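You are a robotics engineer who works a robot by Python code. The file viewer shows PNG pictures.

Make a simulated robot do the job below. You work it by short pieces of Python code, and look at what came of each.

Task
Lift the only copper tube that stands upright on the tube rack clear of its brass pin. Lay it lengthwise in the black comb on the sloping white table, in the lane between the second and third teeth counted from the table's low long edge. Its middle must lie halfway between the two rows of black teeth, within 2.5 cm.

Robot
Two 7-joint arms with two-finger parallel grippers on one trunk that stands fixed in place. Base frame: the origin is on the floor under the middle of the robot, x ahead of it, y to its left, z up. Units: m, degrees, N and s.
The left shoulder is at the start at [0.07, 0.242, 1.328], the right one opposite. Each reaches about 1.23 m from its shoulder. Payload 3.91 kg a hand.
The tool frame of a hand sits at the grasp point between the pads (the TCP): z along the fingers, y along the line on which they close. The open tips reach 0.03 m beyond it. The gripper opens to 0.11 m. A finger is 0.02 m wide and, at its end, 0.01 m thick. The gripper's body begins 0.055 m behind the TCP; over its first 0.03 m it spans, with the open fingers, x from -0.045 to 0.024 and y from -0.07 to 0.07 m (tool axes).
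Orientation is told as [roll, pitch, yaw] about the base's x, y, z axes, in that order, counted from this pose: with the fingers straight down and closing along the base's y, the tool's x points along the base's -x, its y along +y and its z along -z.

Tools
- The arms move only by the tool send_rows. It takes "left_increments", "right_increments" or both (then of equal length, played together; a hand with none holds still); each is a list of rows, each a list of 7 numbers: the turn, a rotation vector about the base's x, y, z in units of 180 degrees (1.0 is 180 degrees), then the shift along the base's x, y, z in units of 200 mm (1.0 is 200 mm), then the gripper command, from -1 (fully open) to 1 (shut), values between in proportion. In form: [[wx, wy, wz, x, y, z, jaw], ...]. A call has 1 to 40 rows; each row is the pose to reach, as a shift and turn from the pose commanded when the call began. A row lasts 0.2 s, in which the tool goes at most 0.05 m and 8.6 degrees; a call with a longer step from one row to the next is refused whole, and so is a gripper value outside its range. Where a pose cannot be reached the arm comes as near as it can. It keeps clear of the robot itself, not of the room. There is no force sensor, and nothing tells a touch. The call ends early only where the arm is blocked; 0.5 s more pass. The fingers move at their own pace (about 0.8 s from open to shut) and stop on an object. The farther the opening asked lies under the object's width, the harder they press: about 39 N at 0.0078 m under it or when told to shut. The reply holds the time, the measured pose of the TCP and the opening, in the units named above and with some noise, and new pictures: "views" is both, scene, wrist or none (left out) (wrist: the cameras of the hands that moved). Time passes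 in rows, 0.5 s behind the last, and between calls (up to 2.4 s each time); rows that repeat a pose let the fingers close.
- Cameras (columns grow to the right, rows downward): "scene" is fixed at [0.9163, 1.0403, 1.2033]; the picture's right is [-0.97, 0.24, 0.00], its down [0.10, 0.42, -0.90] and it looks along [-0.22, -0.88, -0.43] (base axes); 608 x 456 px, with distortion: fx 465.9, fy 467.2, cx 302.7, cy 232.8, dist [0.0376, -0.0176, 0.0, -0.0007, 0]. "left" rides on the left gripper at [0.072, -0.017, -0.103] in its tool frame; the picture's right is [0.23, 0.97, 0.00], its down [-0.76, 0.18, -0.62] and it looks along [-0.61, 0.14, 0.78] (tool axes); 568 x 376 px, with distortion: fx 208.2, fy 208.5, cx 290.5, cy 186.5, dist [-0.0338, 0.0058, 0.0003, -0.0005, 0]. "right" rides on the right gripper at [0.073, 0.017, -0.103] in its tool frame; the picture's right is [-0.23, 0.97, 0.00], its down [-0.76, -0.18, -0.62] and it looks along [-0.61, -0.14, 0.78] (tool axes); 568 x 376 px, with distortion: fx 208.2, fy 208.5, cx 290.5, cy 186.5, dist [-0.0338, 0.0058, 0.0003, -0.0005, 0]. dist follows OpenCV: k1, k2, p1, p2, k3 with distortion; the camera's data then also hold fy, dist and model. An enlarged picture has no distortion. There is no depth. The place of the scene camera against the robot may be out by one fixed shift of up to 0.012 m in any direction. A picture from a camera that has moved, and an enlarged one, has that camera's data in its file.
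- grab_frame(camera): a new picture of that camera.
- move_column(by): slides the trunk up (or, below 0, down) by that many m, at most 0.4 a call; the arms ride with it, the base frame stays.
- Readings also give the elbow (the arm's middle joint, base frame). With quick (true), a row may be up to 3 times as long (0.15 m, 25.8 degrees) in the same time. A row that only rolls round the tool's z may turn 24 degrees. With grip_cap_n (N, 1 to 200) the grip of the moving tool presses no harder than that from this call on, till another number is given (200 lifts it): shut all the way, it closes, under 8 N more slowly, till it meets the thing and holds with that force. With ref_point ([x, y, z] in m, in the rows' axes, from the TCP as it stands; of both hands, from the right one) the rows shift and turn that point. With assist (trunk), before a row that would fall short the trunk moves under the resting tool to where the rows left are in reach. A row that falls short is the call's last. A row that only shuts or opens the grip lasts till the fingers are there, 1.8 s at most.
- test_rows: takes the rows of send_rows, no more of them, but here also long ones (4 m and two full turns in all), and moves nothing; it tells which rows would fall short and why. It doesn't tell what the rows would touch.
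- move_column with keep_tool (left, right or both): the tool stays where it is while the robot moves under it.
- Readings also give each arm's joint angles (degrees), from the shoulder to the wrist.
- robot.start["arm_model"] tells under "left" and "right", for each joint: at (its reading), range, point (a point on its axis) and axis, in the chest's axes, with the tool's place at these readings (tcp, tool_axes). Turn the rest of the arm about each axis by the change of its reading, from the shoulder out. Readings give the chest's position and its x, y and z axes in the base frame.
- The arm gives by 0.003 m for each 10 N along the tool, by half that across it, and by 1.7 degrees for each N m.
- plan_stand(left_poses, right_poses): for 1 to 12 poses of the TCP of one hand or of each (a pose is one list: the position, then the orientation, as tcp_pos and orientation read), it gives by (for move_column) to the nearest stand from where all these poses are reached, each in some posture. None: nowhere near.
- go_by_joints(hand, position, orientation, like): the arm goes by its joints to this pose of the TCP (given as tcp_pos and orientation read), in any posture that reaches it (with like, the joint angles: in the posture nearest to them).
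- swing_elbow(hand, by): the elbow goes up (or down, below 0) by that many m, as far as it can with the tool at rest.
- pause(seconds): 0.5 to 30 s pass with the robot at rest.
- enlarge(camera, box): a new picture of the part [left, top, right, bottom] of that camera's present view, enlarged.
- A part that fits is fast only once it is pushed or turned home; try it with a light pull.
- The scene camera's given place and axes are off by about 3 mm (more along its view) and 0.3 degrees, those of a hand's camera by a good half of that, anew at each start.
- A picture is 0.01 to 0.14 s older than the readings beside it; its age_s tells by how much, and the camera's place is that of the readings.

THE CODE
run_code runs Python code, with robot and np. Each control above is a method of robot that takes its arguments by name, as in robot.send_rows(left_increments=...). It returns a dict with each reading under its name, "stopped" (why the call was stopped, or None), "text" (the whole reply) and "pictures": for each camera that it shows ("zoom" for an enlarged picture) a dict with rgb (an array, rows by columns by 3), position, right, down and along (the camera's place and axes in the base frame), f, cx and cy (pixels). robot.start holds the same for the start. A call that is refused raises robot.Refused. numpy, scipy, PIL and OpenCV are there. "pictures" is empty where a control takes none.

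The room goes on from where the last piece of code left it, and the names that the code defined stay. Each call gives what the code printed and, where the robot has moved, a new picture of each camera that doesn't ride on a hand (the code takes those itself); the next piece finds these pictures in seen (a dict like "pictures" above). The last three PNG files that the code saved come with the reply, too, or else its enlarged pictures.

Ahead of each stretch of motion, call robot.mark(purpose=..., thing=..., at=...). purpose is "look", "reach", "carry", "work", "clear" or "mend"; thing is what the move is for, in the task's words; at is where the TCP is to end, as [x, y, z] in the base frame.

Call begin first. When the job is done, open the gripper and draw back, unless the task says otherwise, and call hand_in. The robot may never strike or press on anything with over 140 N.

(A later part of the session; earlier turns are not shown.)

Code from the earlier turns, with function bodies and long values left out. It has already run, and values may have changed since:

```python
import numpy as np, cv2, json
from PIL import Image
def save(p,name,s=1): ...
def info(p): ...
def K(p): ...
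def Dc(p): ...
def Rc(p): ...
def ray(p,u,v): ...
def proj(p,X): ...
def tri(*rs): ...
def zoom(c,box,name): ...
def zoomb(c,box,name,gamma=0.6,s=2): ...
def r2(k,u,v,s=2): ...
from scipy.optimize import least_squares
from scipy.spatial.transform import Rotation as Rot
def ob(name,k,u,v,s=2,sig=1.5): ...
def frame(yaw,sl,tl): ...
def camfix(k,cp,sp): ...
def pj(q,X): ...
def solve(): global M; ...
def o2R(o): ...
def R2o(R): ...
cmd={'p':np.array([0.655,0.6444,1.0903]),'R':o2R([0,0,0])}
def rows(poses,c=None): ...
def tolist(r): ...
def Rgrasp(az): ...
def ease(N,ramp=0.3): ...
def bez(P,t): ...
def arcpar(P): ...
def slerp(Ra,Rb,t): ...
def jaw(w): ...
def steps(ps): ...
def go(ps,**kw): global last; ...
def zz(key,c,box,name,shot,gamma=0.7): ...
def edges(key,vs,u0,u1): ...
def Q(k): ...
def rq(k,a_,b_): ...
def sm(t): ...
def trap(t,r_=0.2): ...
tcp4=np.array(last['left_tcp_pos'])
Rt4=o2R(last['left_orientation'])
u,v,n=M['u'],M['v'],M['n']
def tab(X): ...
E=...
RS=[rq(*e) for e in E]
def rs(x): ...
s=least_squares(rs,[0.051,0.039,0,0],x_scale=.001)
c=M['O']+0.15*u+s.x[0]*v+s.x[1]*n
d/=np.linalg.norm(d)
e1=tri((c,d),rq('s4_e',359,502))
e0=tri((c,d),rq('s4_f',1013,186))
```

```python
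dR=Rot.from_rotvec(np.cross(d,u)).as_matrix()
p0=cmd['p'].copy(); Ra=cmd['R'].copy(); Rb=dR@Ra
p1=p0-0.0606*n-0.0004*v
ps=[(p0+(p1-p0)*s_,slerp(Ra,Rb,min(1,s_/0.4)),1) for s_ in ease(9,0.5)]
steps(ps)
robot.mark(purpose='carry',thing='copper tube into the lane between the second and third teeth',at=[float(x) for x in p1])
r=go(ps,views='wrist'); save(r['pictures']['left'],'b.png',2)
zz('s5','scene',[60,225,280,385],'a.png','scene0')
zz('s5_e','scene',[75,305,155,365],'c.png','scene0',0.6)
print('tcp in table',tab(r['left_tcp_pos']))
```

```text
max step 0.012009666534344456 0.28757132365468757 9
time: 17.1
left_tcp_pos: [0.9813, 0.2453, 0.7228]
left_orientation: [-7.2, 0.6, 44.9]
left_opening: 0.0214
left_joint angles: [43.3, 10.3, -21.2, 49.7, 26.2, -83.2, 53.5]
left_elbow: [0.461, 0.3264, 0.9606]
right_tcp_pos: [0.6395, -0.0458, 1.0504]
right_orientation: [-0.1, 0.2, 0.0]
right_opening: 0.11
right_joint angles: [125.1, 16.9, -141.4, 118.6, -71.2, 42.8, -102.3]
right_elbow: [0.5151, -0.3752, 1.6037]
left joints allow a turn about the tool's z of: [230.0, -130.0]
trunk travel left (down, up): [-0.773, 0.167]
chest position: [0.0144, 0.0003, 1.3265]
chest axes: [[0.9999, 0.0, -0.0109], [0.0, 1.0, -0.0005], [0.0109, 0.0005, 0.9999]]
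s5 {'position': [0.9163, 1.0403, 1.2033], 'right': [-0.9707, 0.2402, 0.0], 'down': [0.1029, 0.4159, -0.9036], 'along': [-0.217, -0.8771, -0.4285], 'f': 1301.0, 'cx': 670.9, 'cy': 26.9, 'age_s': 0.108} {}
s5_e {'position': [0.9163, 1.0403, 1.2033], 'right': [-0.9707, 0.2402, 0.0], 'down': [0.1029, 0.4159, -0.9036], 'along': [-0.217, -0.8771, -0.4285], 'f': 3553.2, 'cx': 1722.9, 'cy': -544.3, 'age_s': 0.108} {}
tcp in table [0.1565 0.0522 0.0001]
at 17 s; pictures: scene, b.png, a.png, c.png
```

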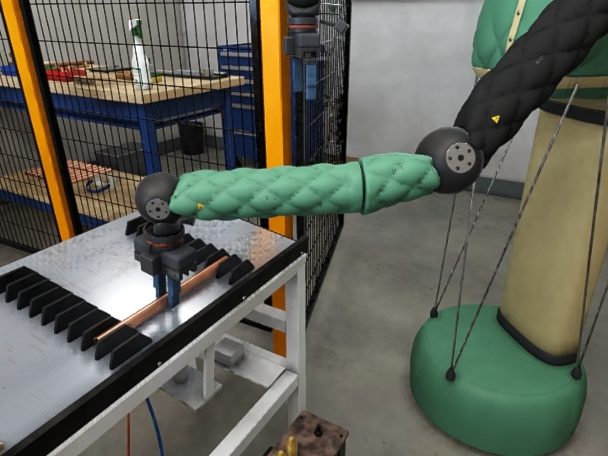

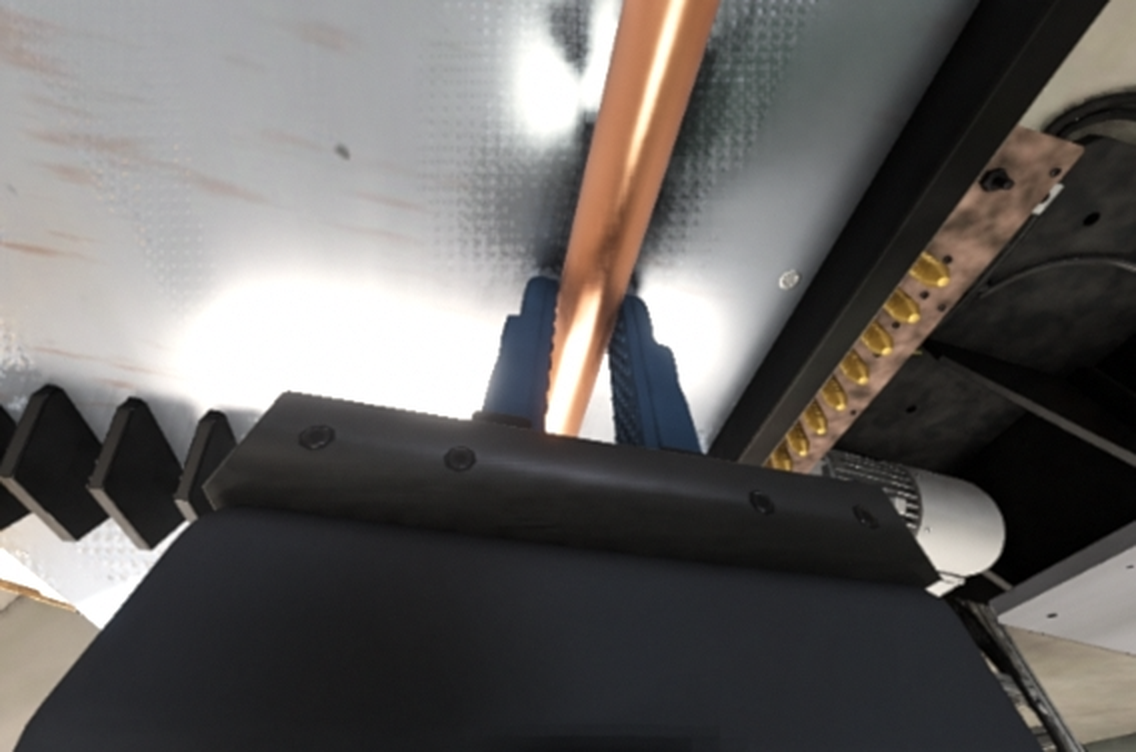

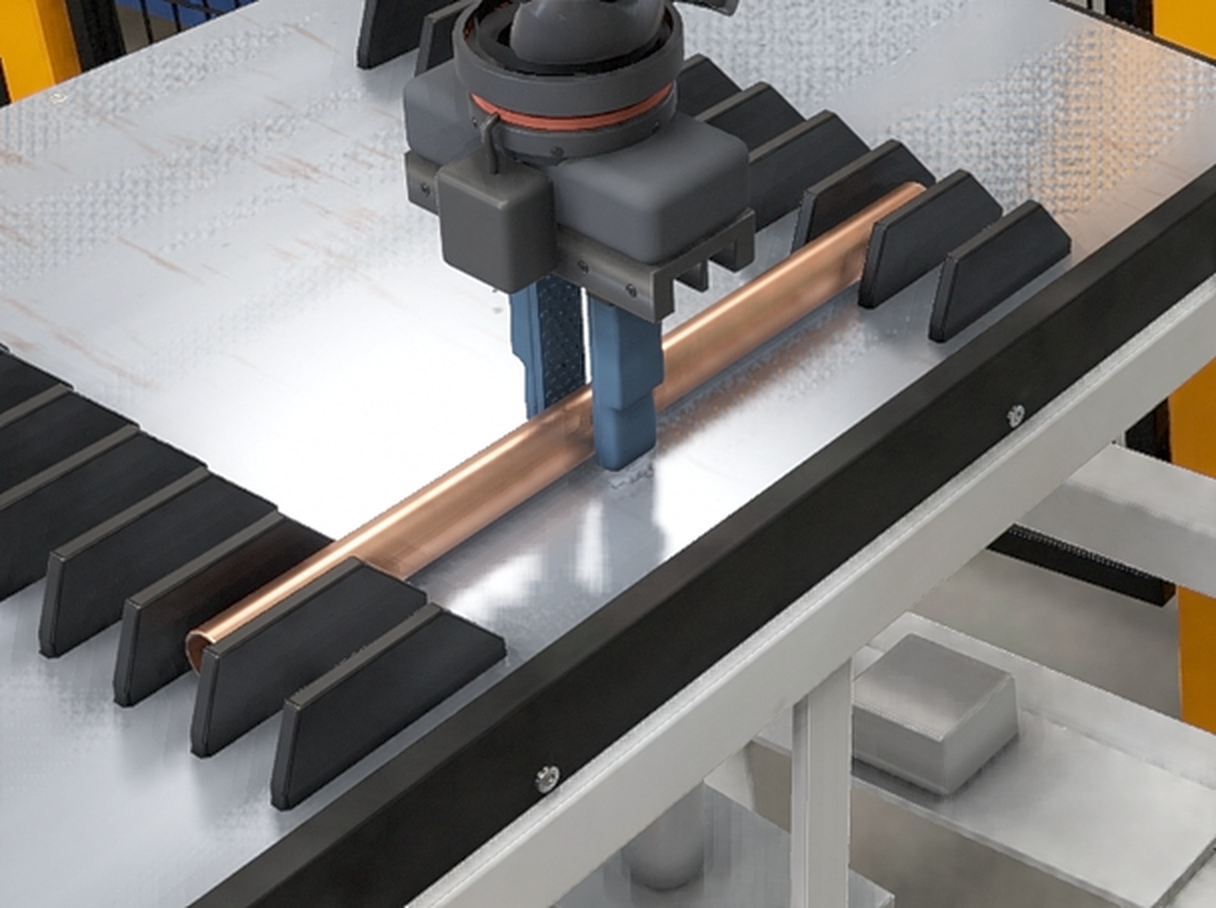

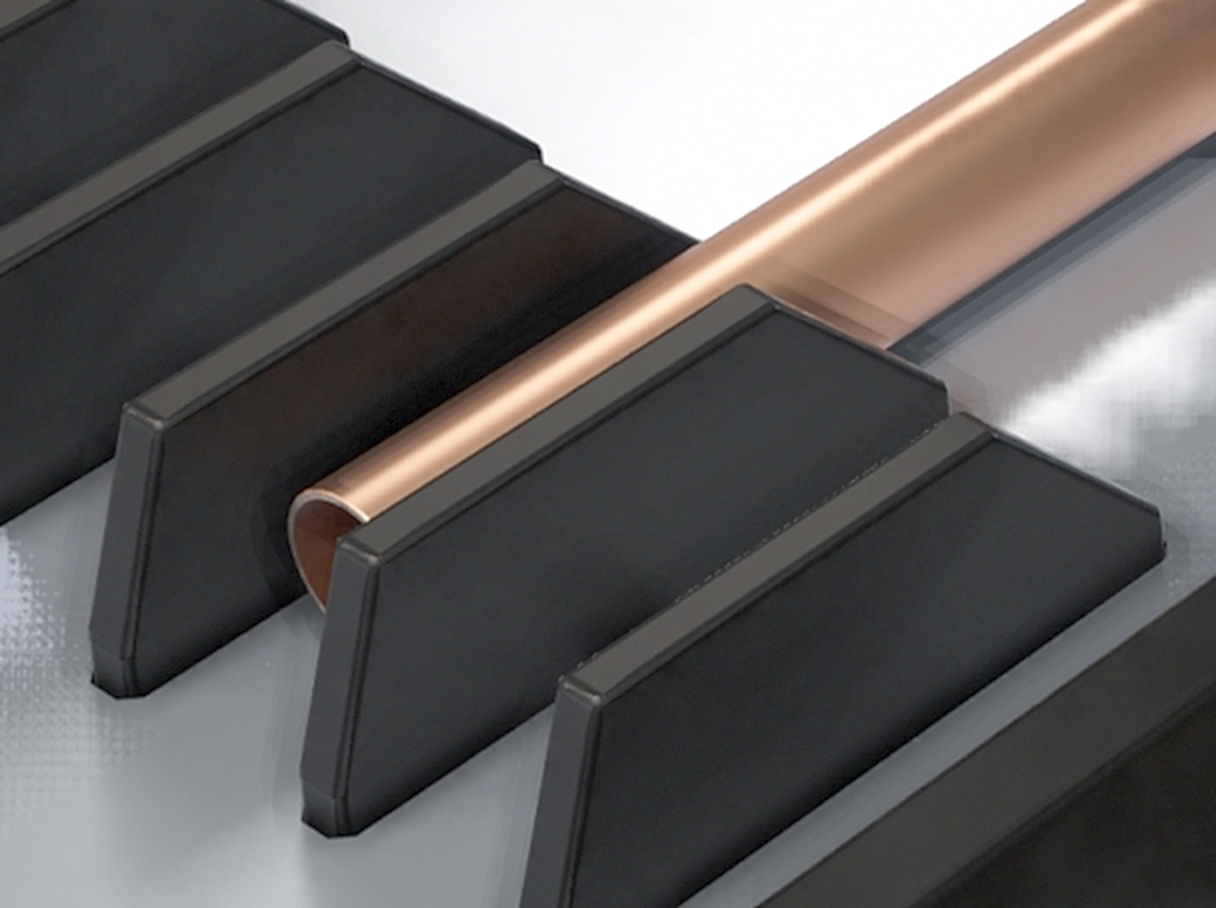

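```python
p0=cmd['p'].copy(); Ra=cmd['R'].copy()
end=p0+0.18*n+np.array([-0.07,0.02,0])
f=arcpar([p0,p0+0.11*n,end])
ps=[(p0,Ra,jaw(0.046))]
for s_ in ease(10,0.4):
    p=f(s_); h=(p-p0)@n
    ps.append((p,Ra,jaw(0.046+(0.11-0.046)*np.clip((h-0.03)/0.10,0,1))))
steps(ps)
t=robot.test_rows(left_increments=tolist(rows(ps)))['text']; print(t); assert 'every row' in t
robot.mark(purpose='clear',thing='copper tube lying in the comb',at=[float(x) for x in end])
r=go(ps,views='wrist'); P6=r['pictures']['left']; save(P6,'b.png',2)
zz('s6','scene',[60,225,280,385],'a.png','scene0')
zz('s6_e','scene',[75,305,155,365],'c.png','scene0',0.6)
```

```text
max step 0.03201805242129738 0.0 11
every row is in reach
time: 19.8
left_tcp_pos: [0.8947, 0.2812, 0.8991]
left_orientation: [-7.4, 0.6, 45.0]
left_opening: 0.11
left_joint angles: [36.7, 18.9, -17.6, 82.4, 31.8, -106.0, 61.5]
left_elbow: [0.4061, 0.4077, 0.9347]
right_tcp_pos: [0.6397, -0.0453, 1.0503]
right_orientation: [-0.1, 0.2, 0.0]
right_opening: 0.11
right_joint angles: [125.0, 17.0, -141.4, 118.5, -71.1, 42.8, -102.5]
right_elbow: [0.5171, -0.3757, 1.6064]
left joints allow a turn about the tool's z of: [250.0, -140.0]
trunk travel left (down, up): [-0.773, 0.167]
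chest position: [0.0146, 0.0012, 1.3274]
chest axes: [[0.9999, -0.0001, -0.0101], [0.0001, 1.0, -0.0009], [0.0101, 0.0009, 0.9999]]
s6 {'position': [0.9163, 1.0403, 1.2033], 'right': [-0.9707, 0.2402, 0.0], 'down': [0.1029, 0.4159, -0.9036], 'along': [-0.217, -0.8771, -0.4285], 'f': 1301.0, 'cx': 670.9, 'cy': 26.9, 'age_s': 0.116} {}
s6_e {'position': [0.9163, 1.0403, 1.2033], 'right': [-0.9707, 0.2402, 0.0], 'down': [0.1029, 0.4159, -0.9036], 'along': [-0.217, -0.8771, -0.4285], 'f': 3553.2, 'cx': 1722.9, 'cy': -544.3, 'age_s': 0.116} {}
at 20 s; pictures: scene, b.png, a.png, c.png
```

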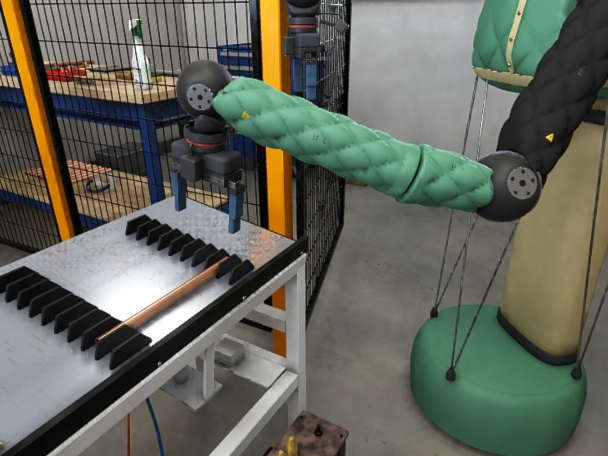

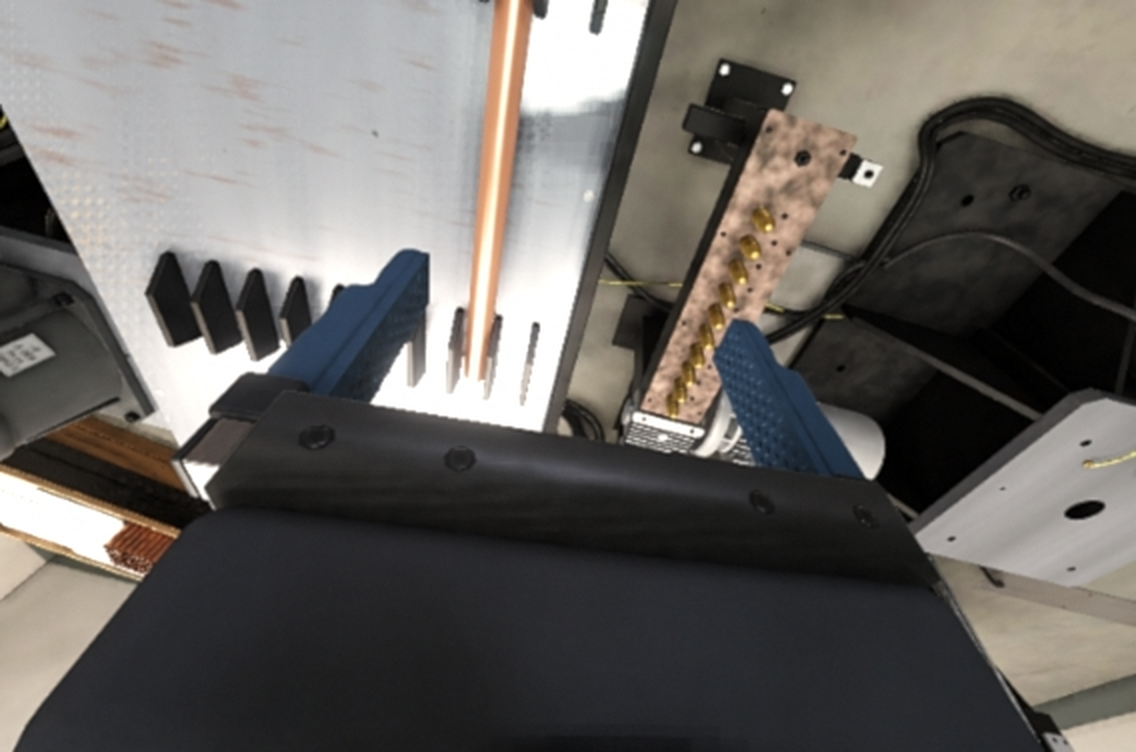

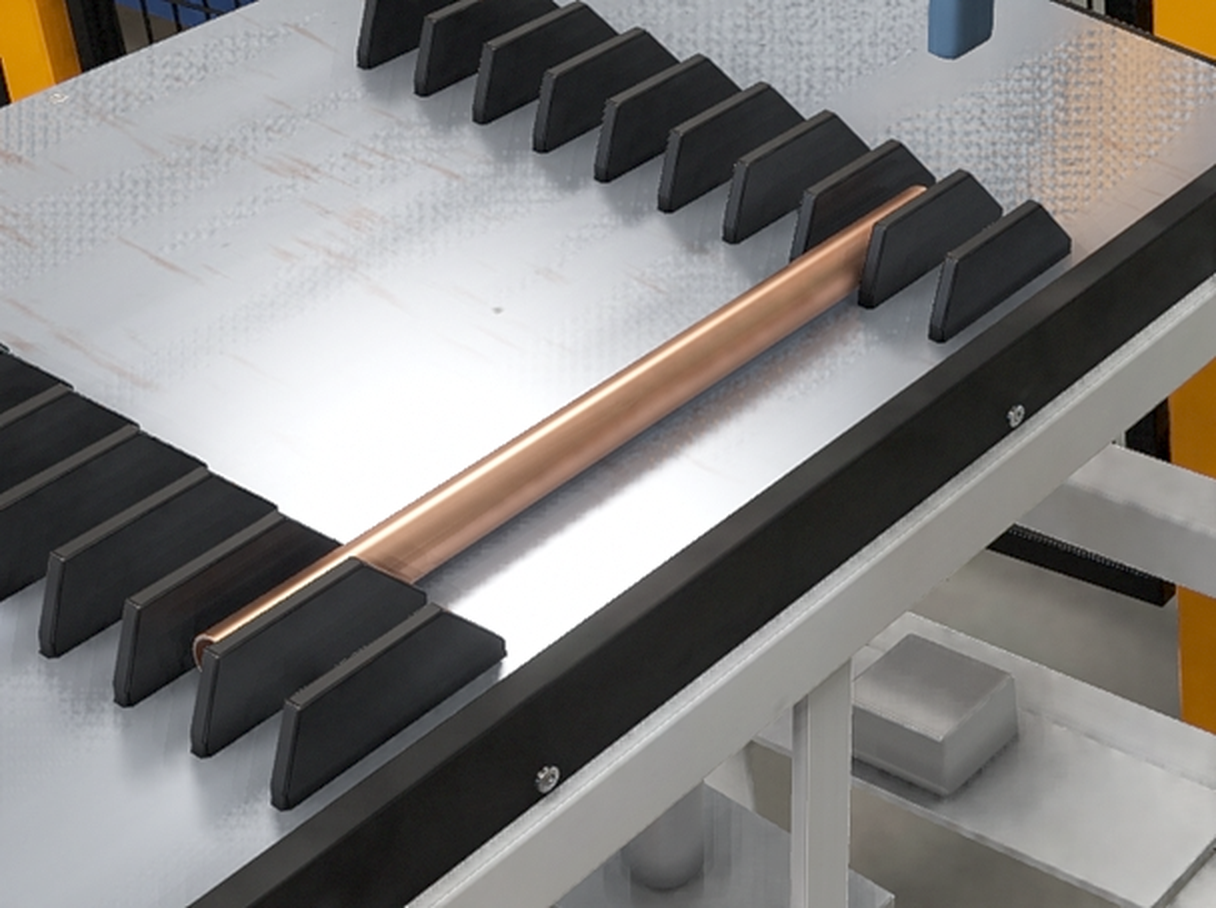

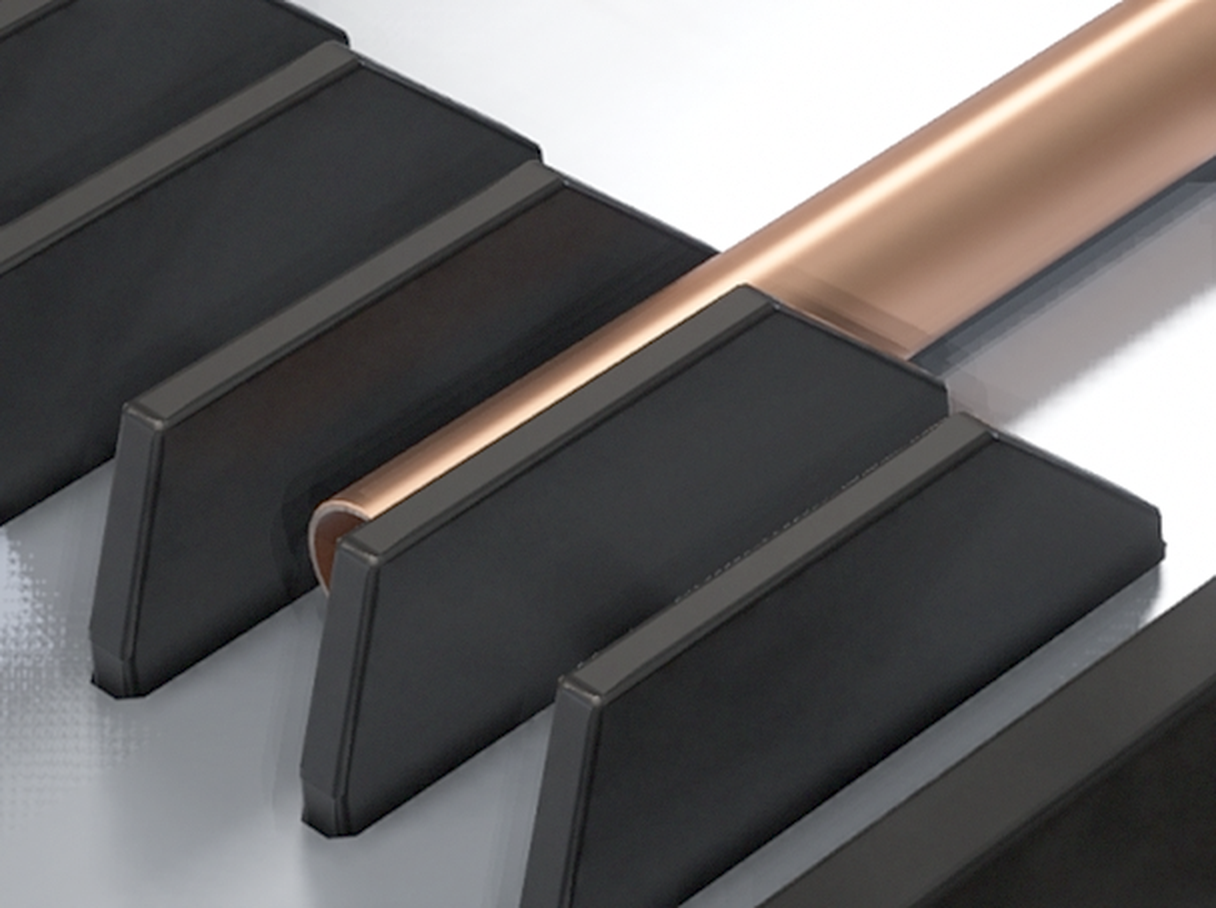

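```python
zz('l6','left',[200,130,310,215],'b.png','left6',0.9)
zz('s6_f','scene',[190,240,270,300],'c.png','scene0',0.6)
def draw(key,name,us):
    im=np.array(Image.open(name).convert('RGB'))
    for u_ in us:
        for t in np.linspace(0,2*np.pi,40):
            X=M['O']+u_*u+(0.0485+0.011*np.cos(t))*v+(-0.0213+0.011*np.sin(t))*n
            p=pj(Q(key),X)*2+.5; cv2.circle(im,(int(round(p[0])),int(round(p[1]))),1,(0,255,0),-1)
    Image.fromarray(im).save(name)
draw('l6','b.png',[0.3115]); draw('s6_f','c.png',[-0.0217])
print('middle',(0.3115-0.0217)/2,'halfway between rows',M['D']/2)
```

```text
l6 {'position': [0.8469, 0.2295, 1.0068], 'right': [-0.8441, 0.5222, -0.1217], 'down': [0.3629, 0.7234, 0.5874], 'along': [0.3948, 0.4516, -0.8001], 'f': 916.7, 'cx': 441.8, 'cy': 250.4, 'age_s': 0.117} {}
s6_f {'position': [0.9163, 1.0403, 1.2033], 'right': [-0.9707, 0.2402, 0.0], 'down': [0.1029, 0.4159, -0.9036], 'along': [-0.217, -0.8771, -0.4285], 'f': 3543.5, 'cx': 855.6, 'cy': -54.8, 'age_s': 0.116} {}
middle 0.1449 halfway between rows 0.14769293520257698
at 20 s; pictures: b.png, c.png
```

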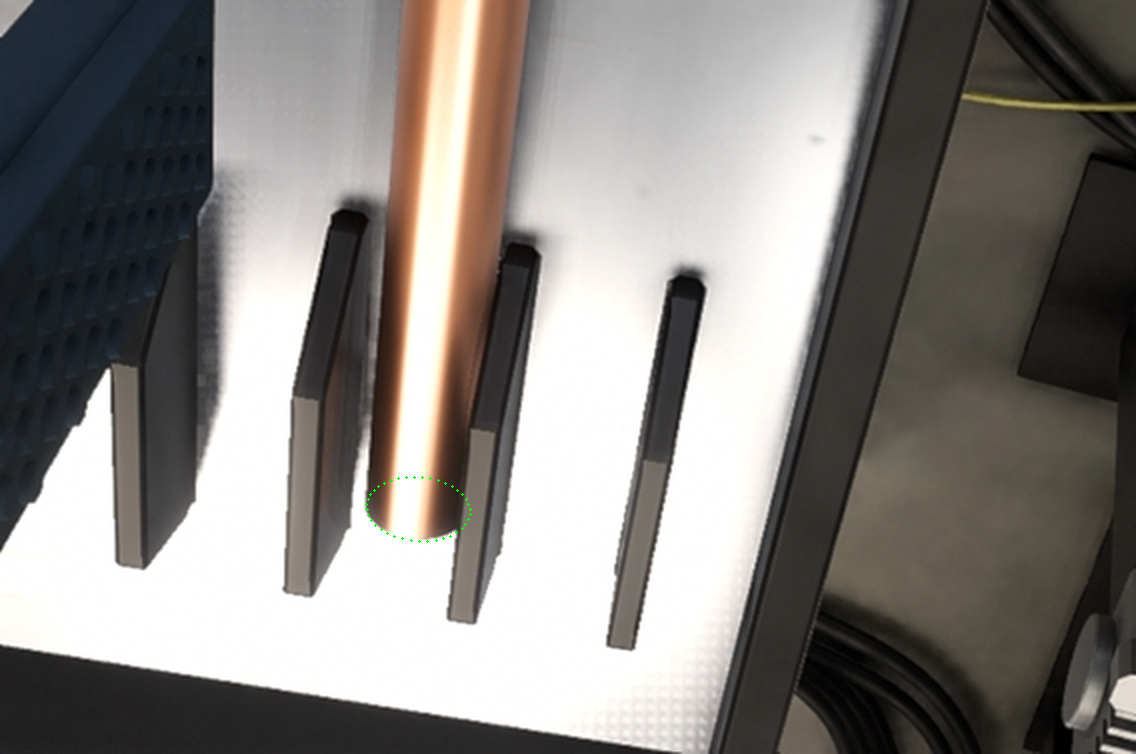

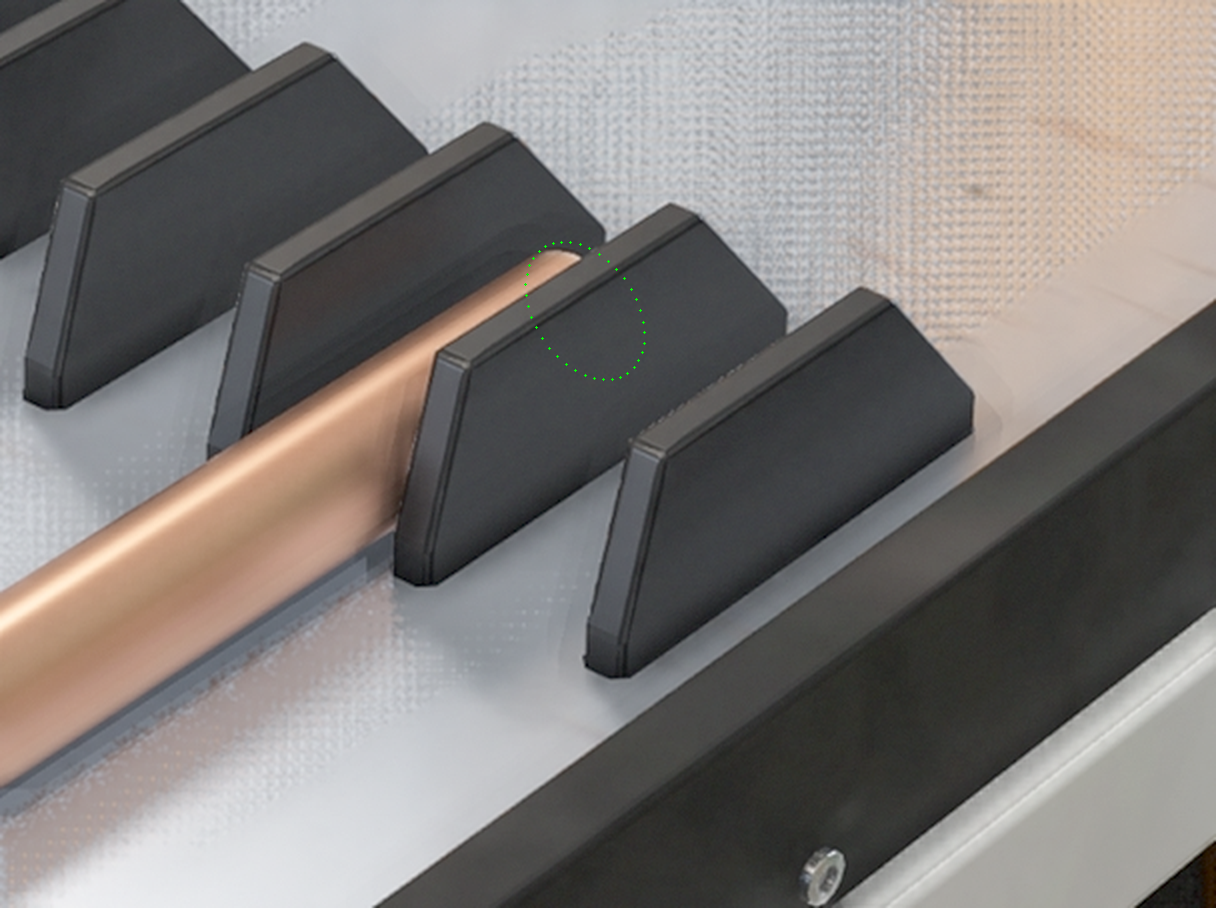

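Request:
hand_in()

```text
Handed in.
```

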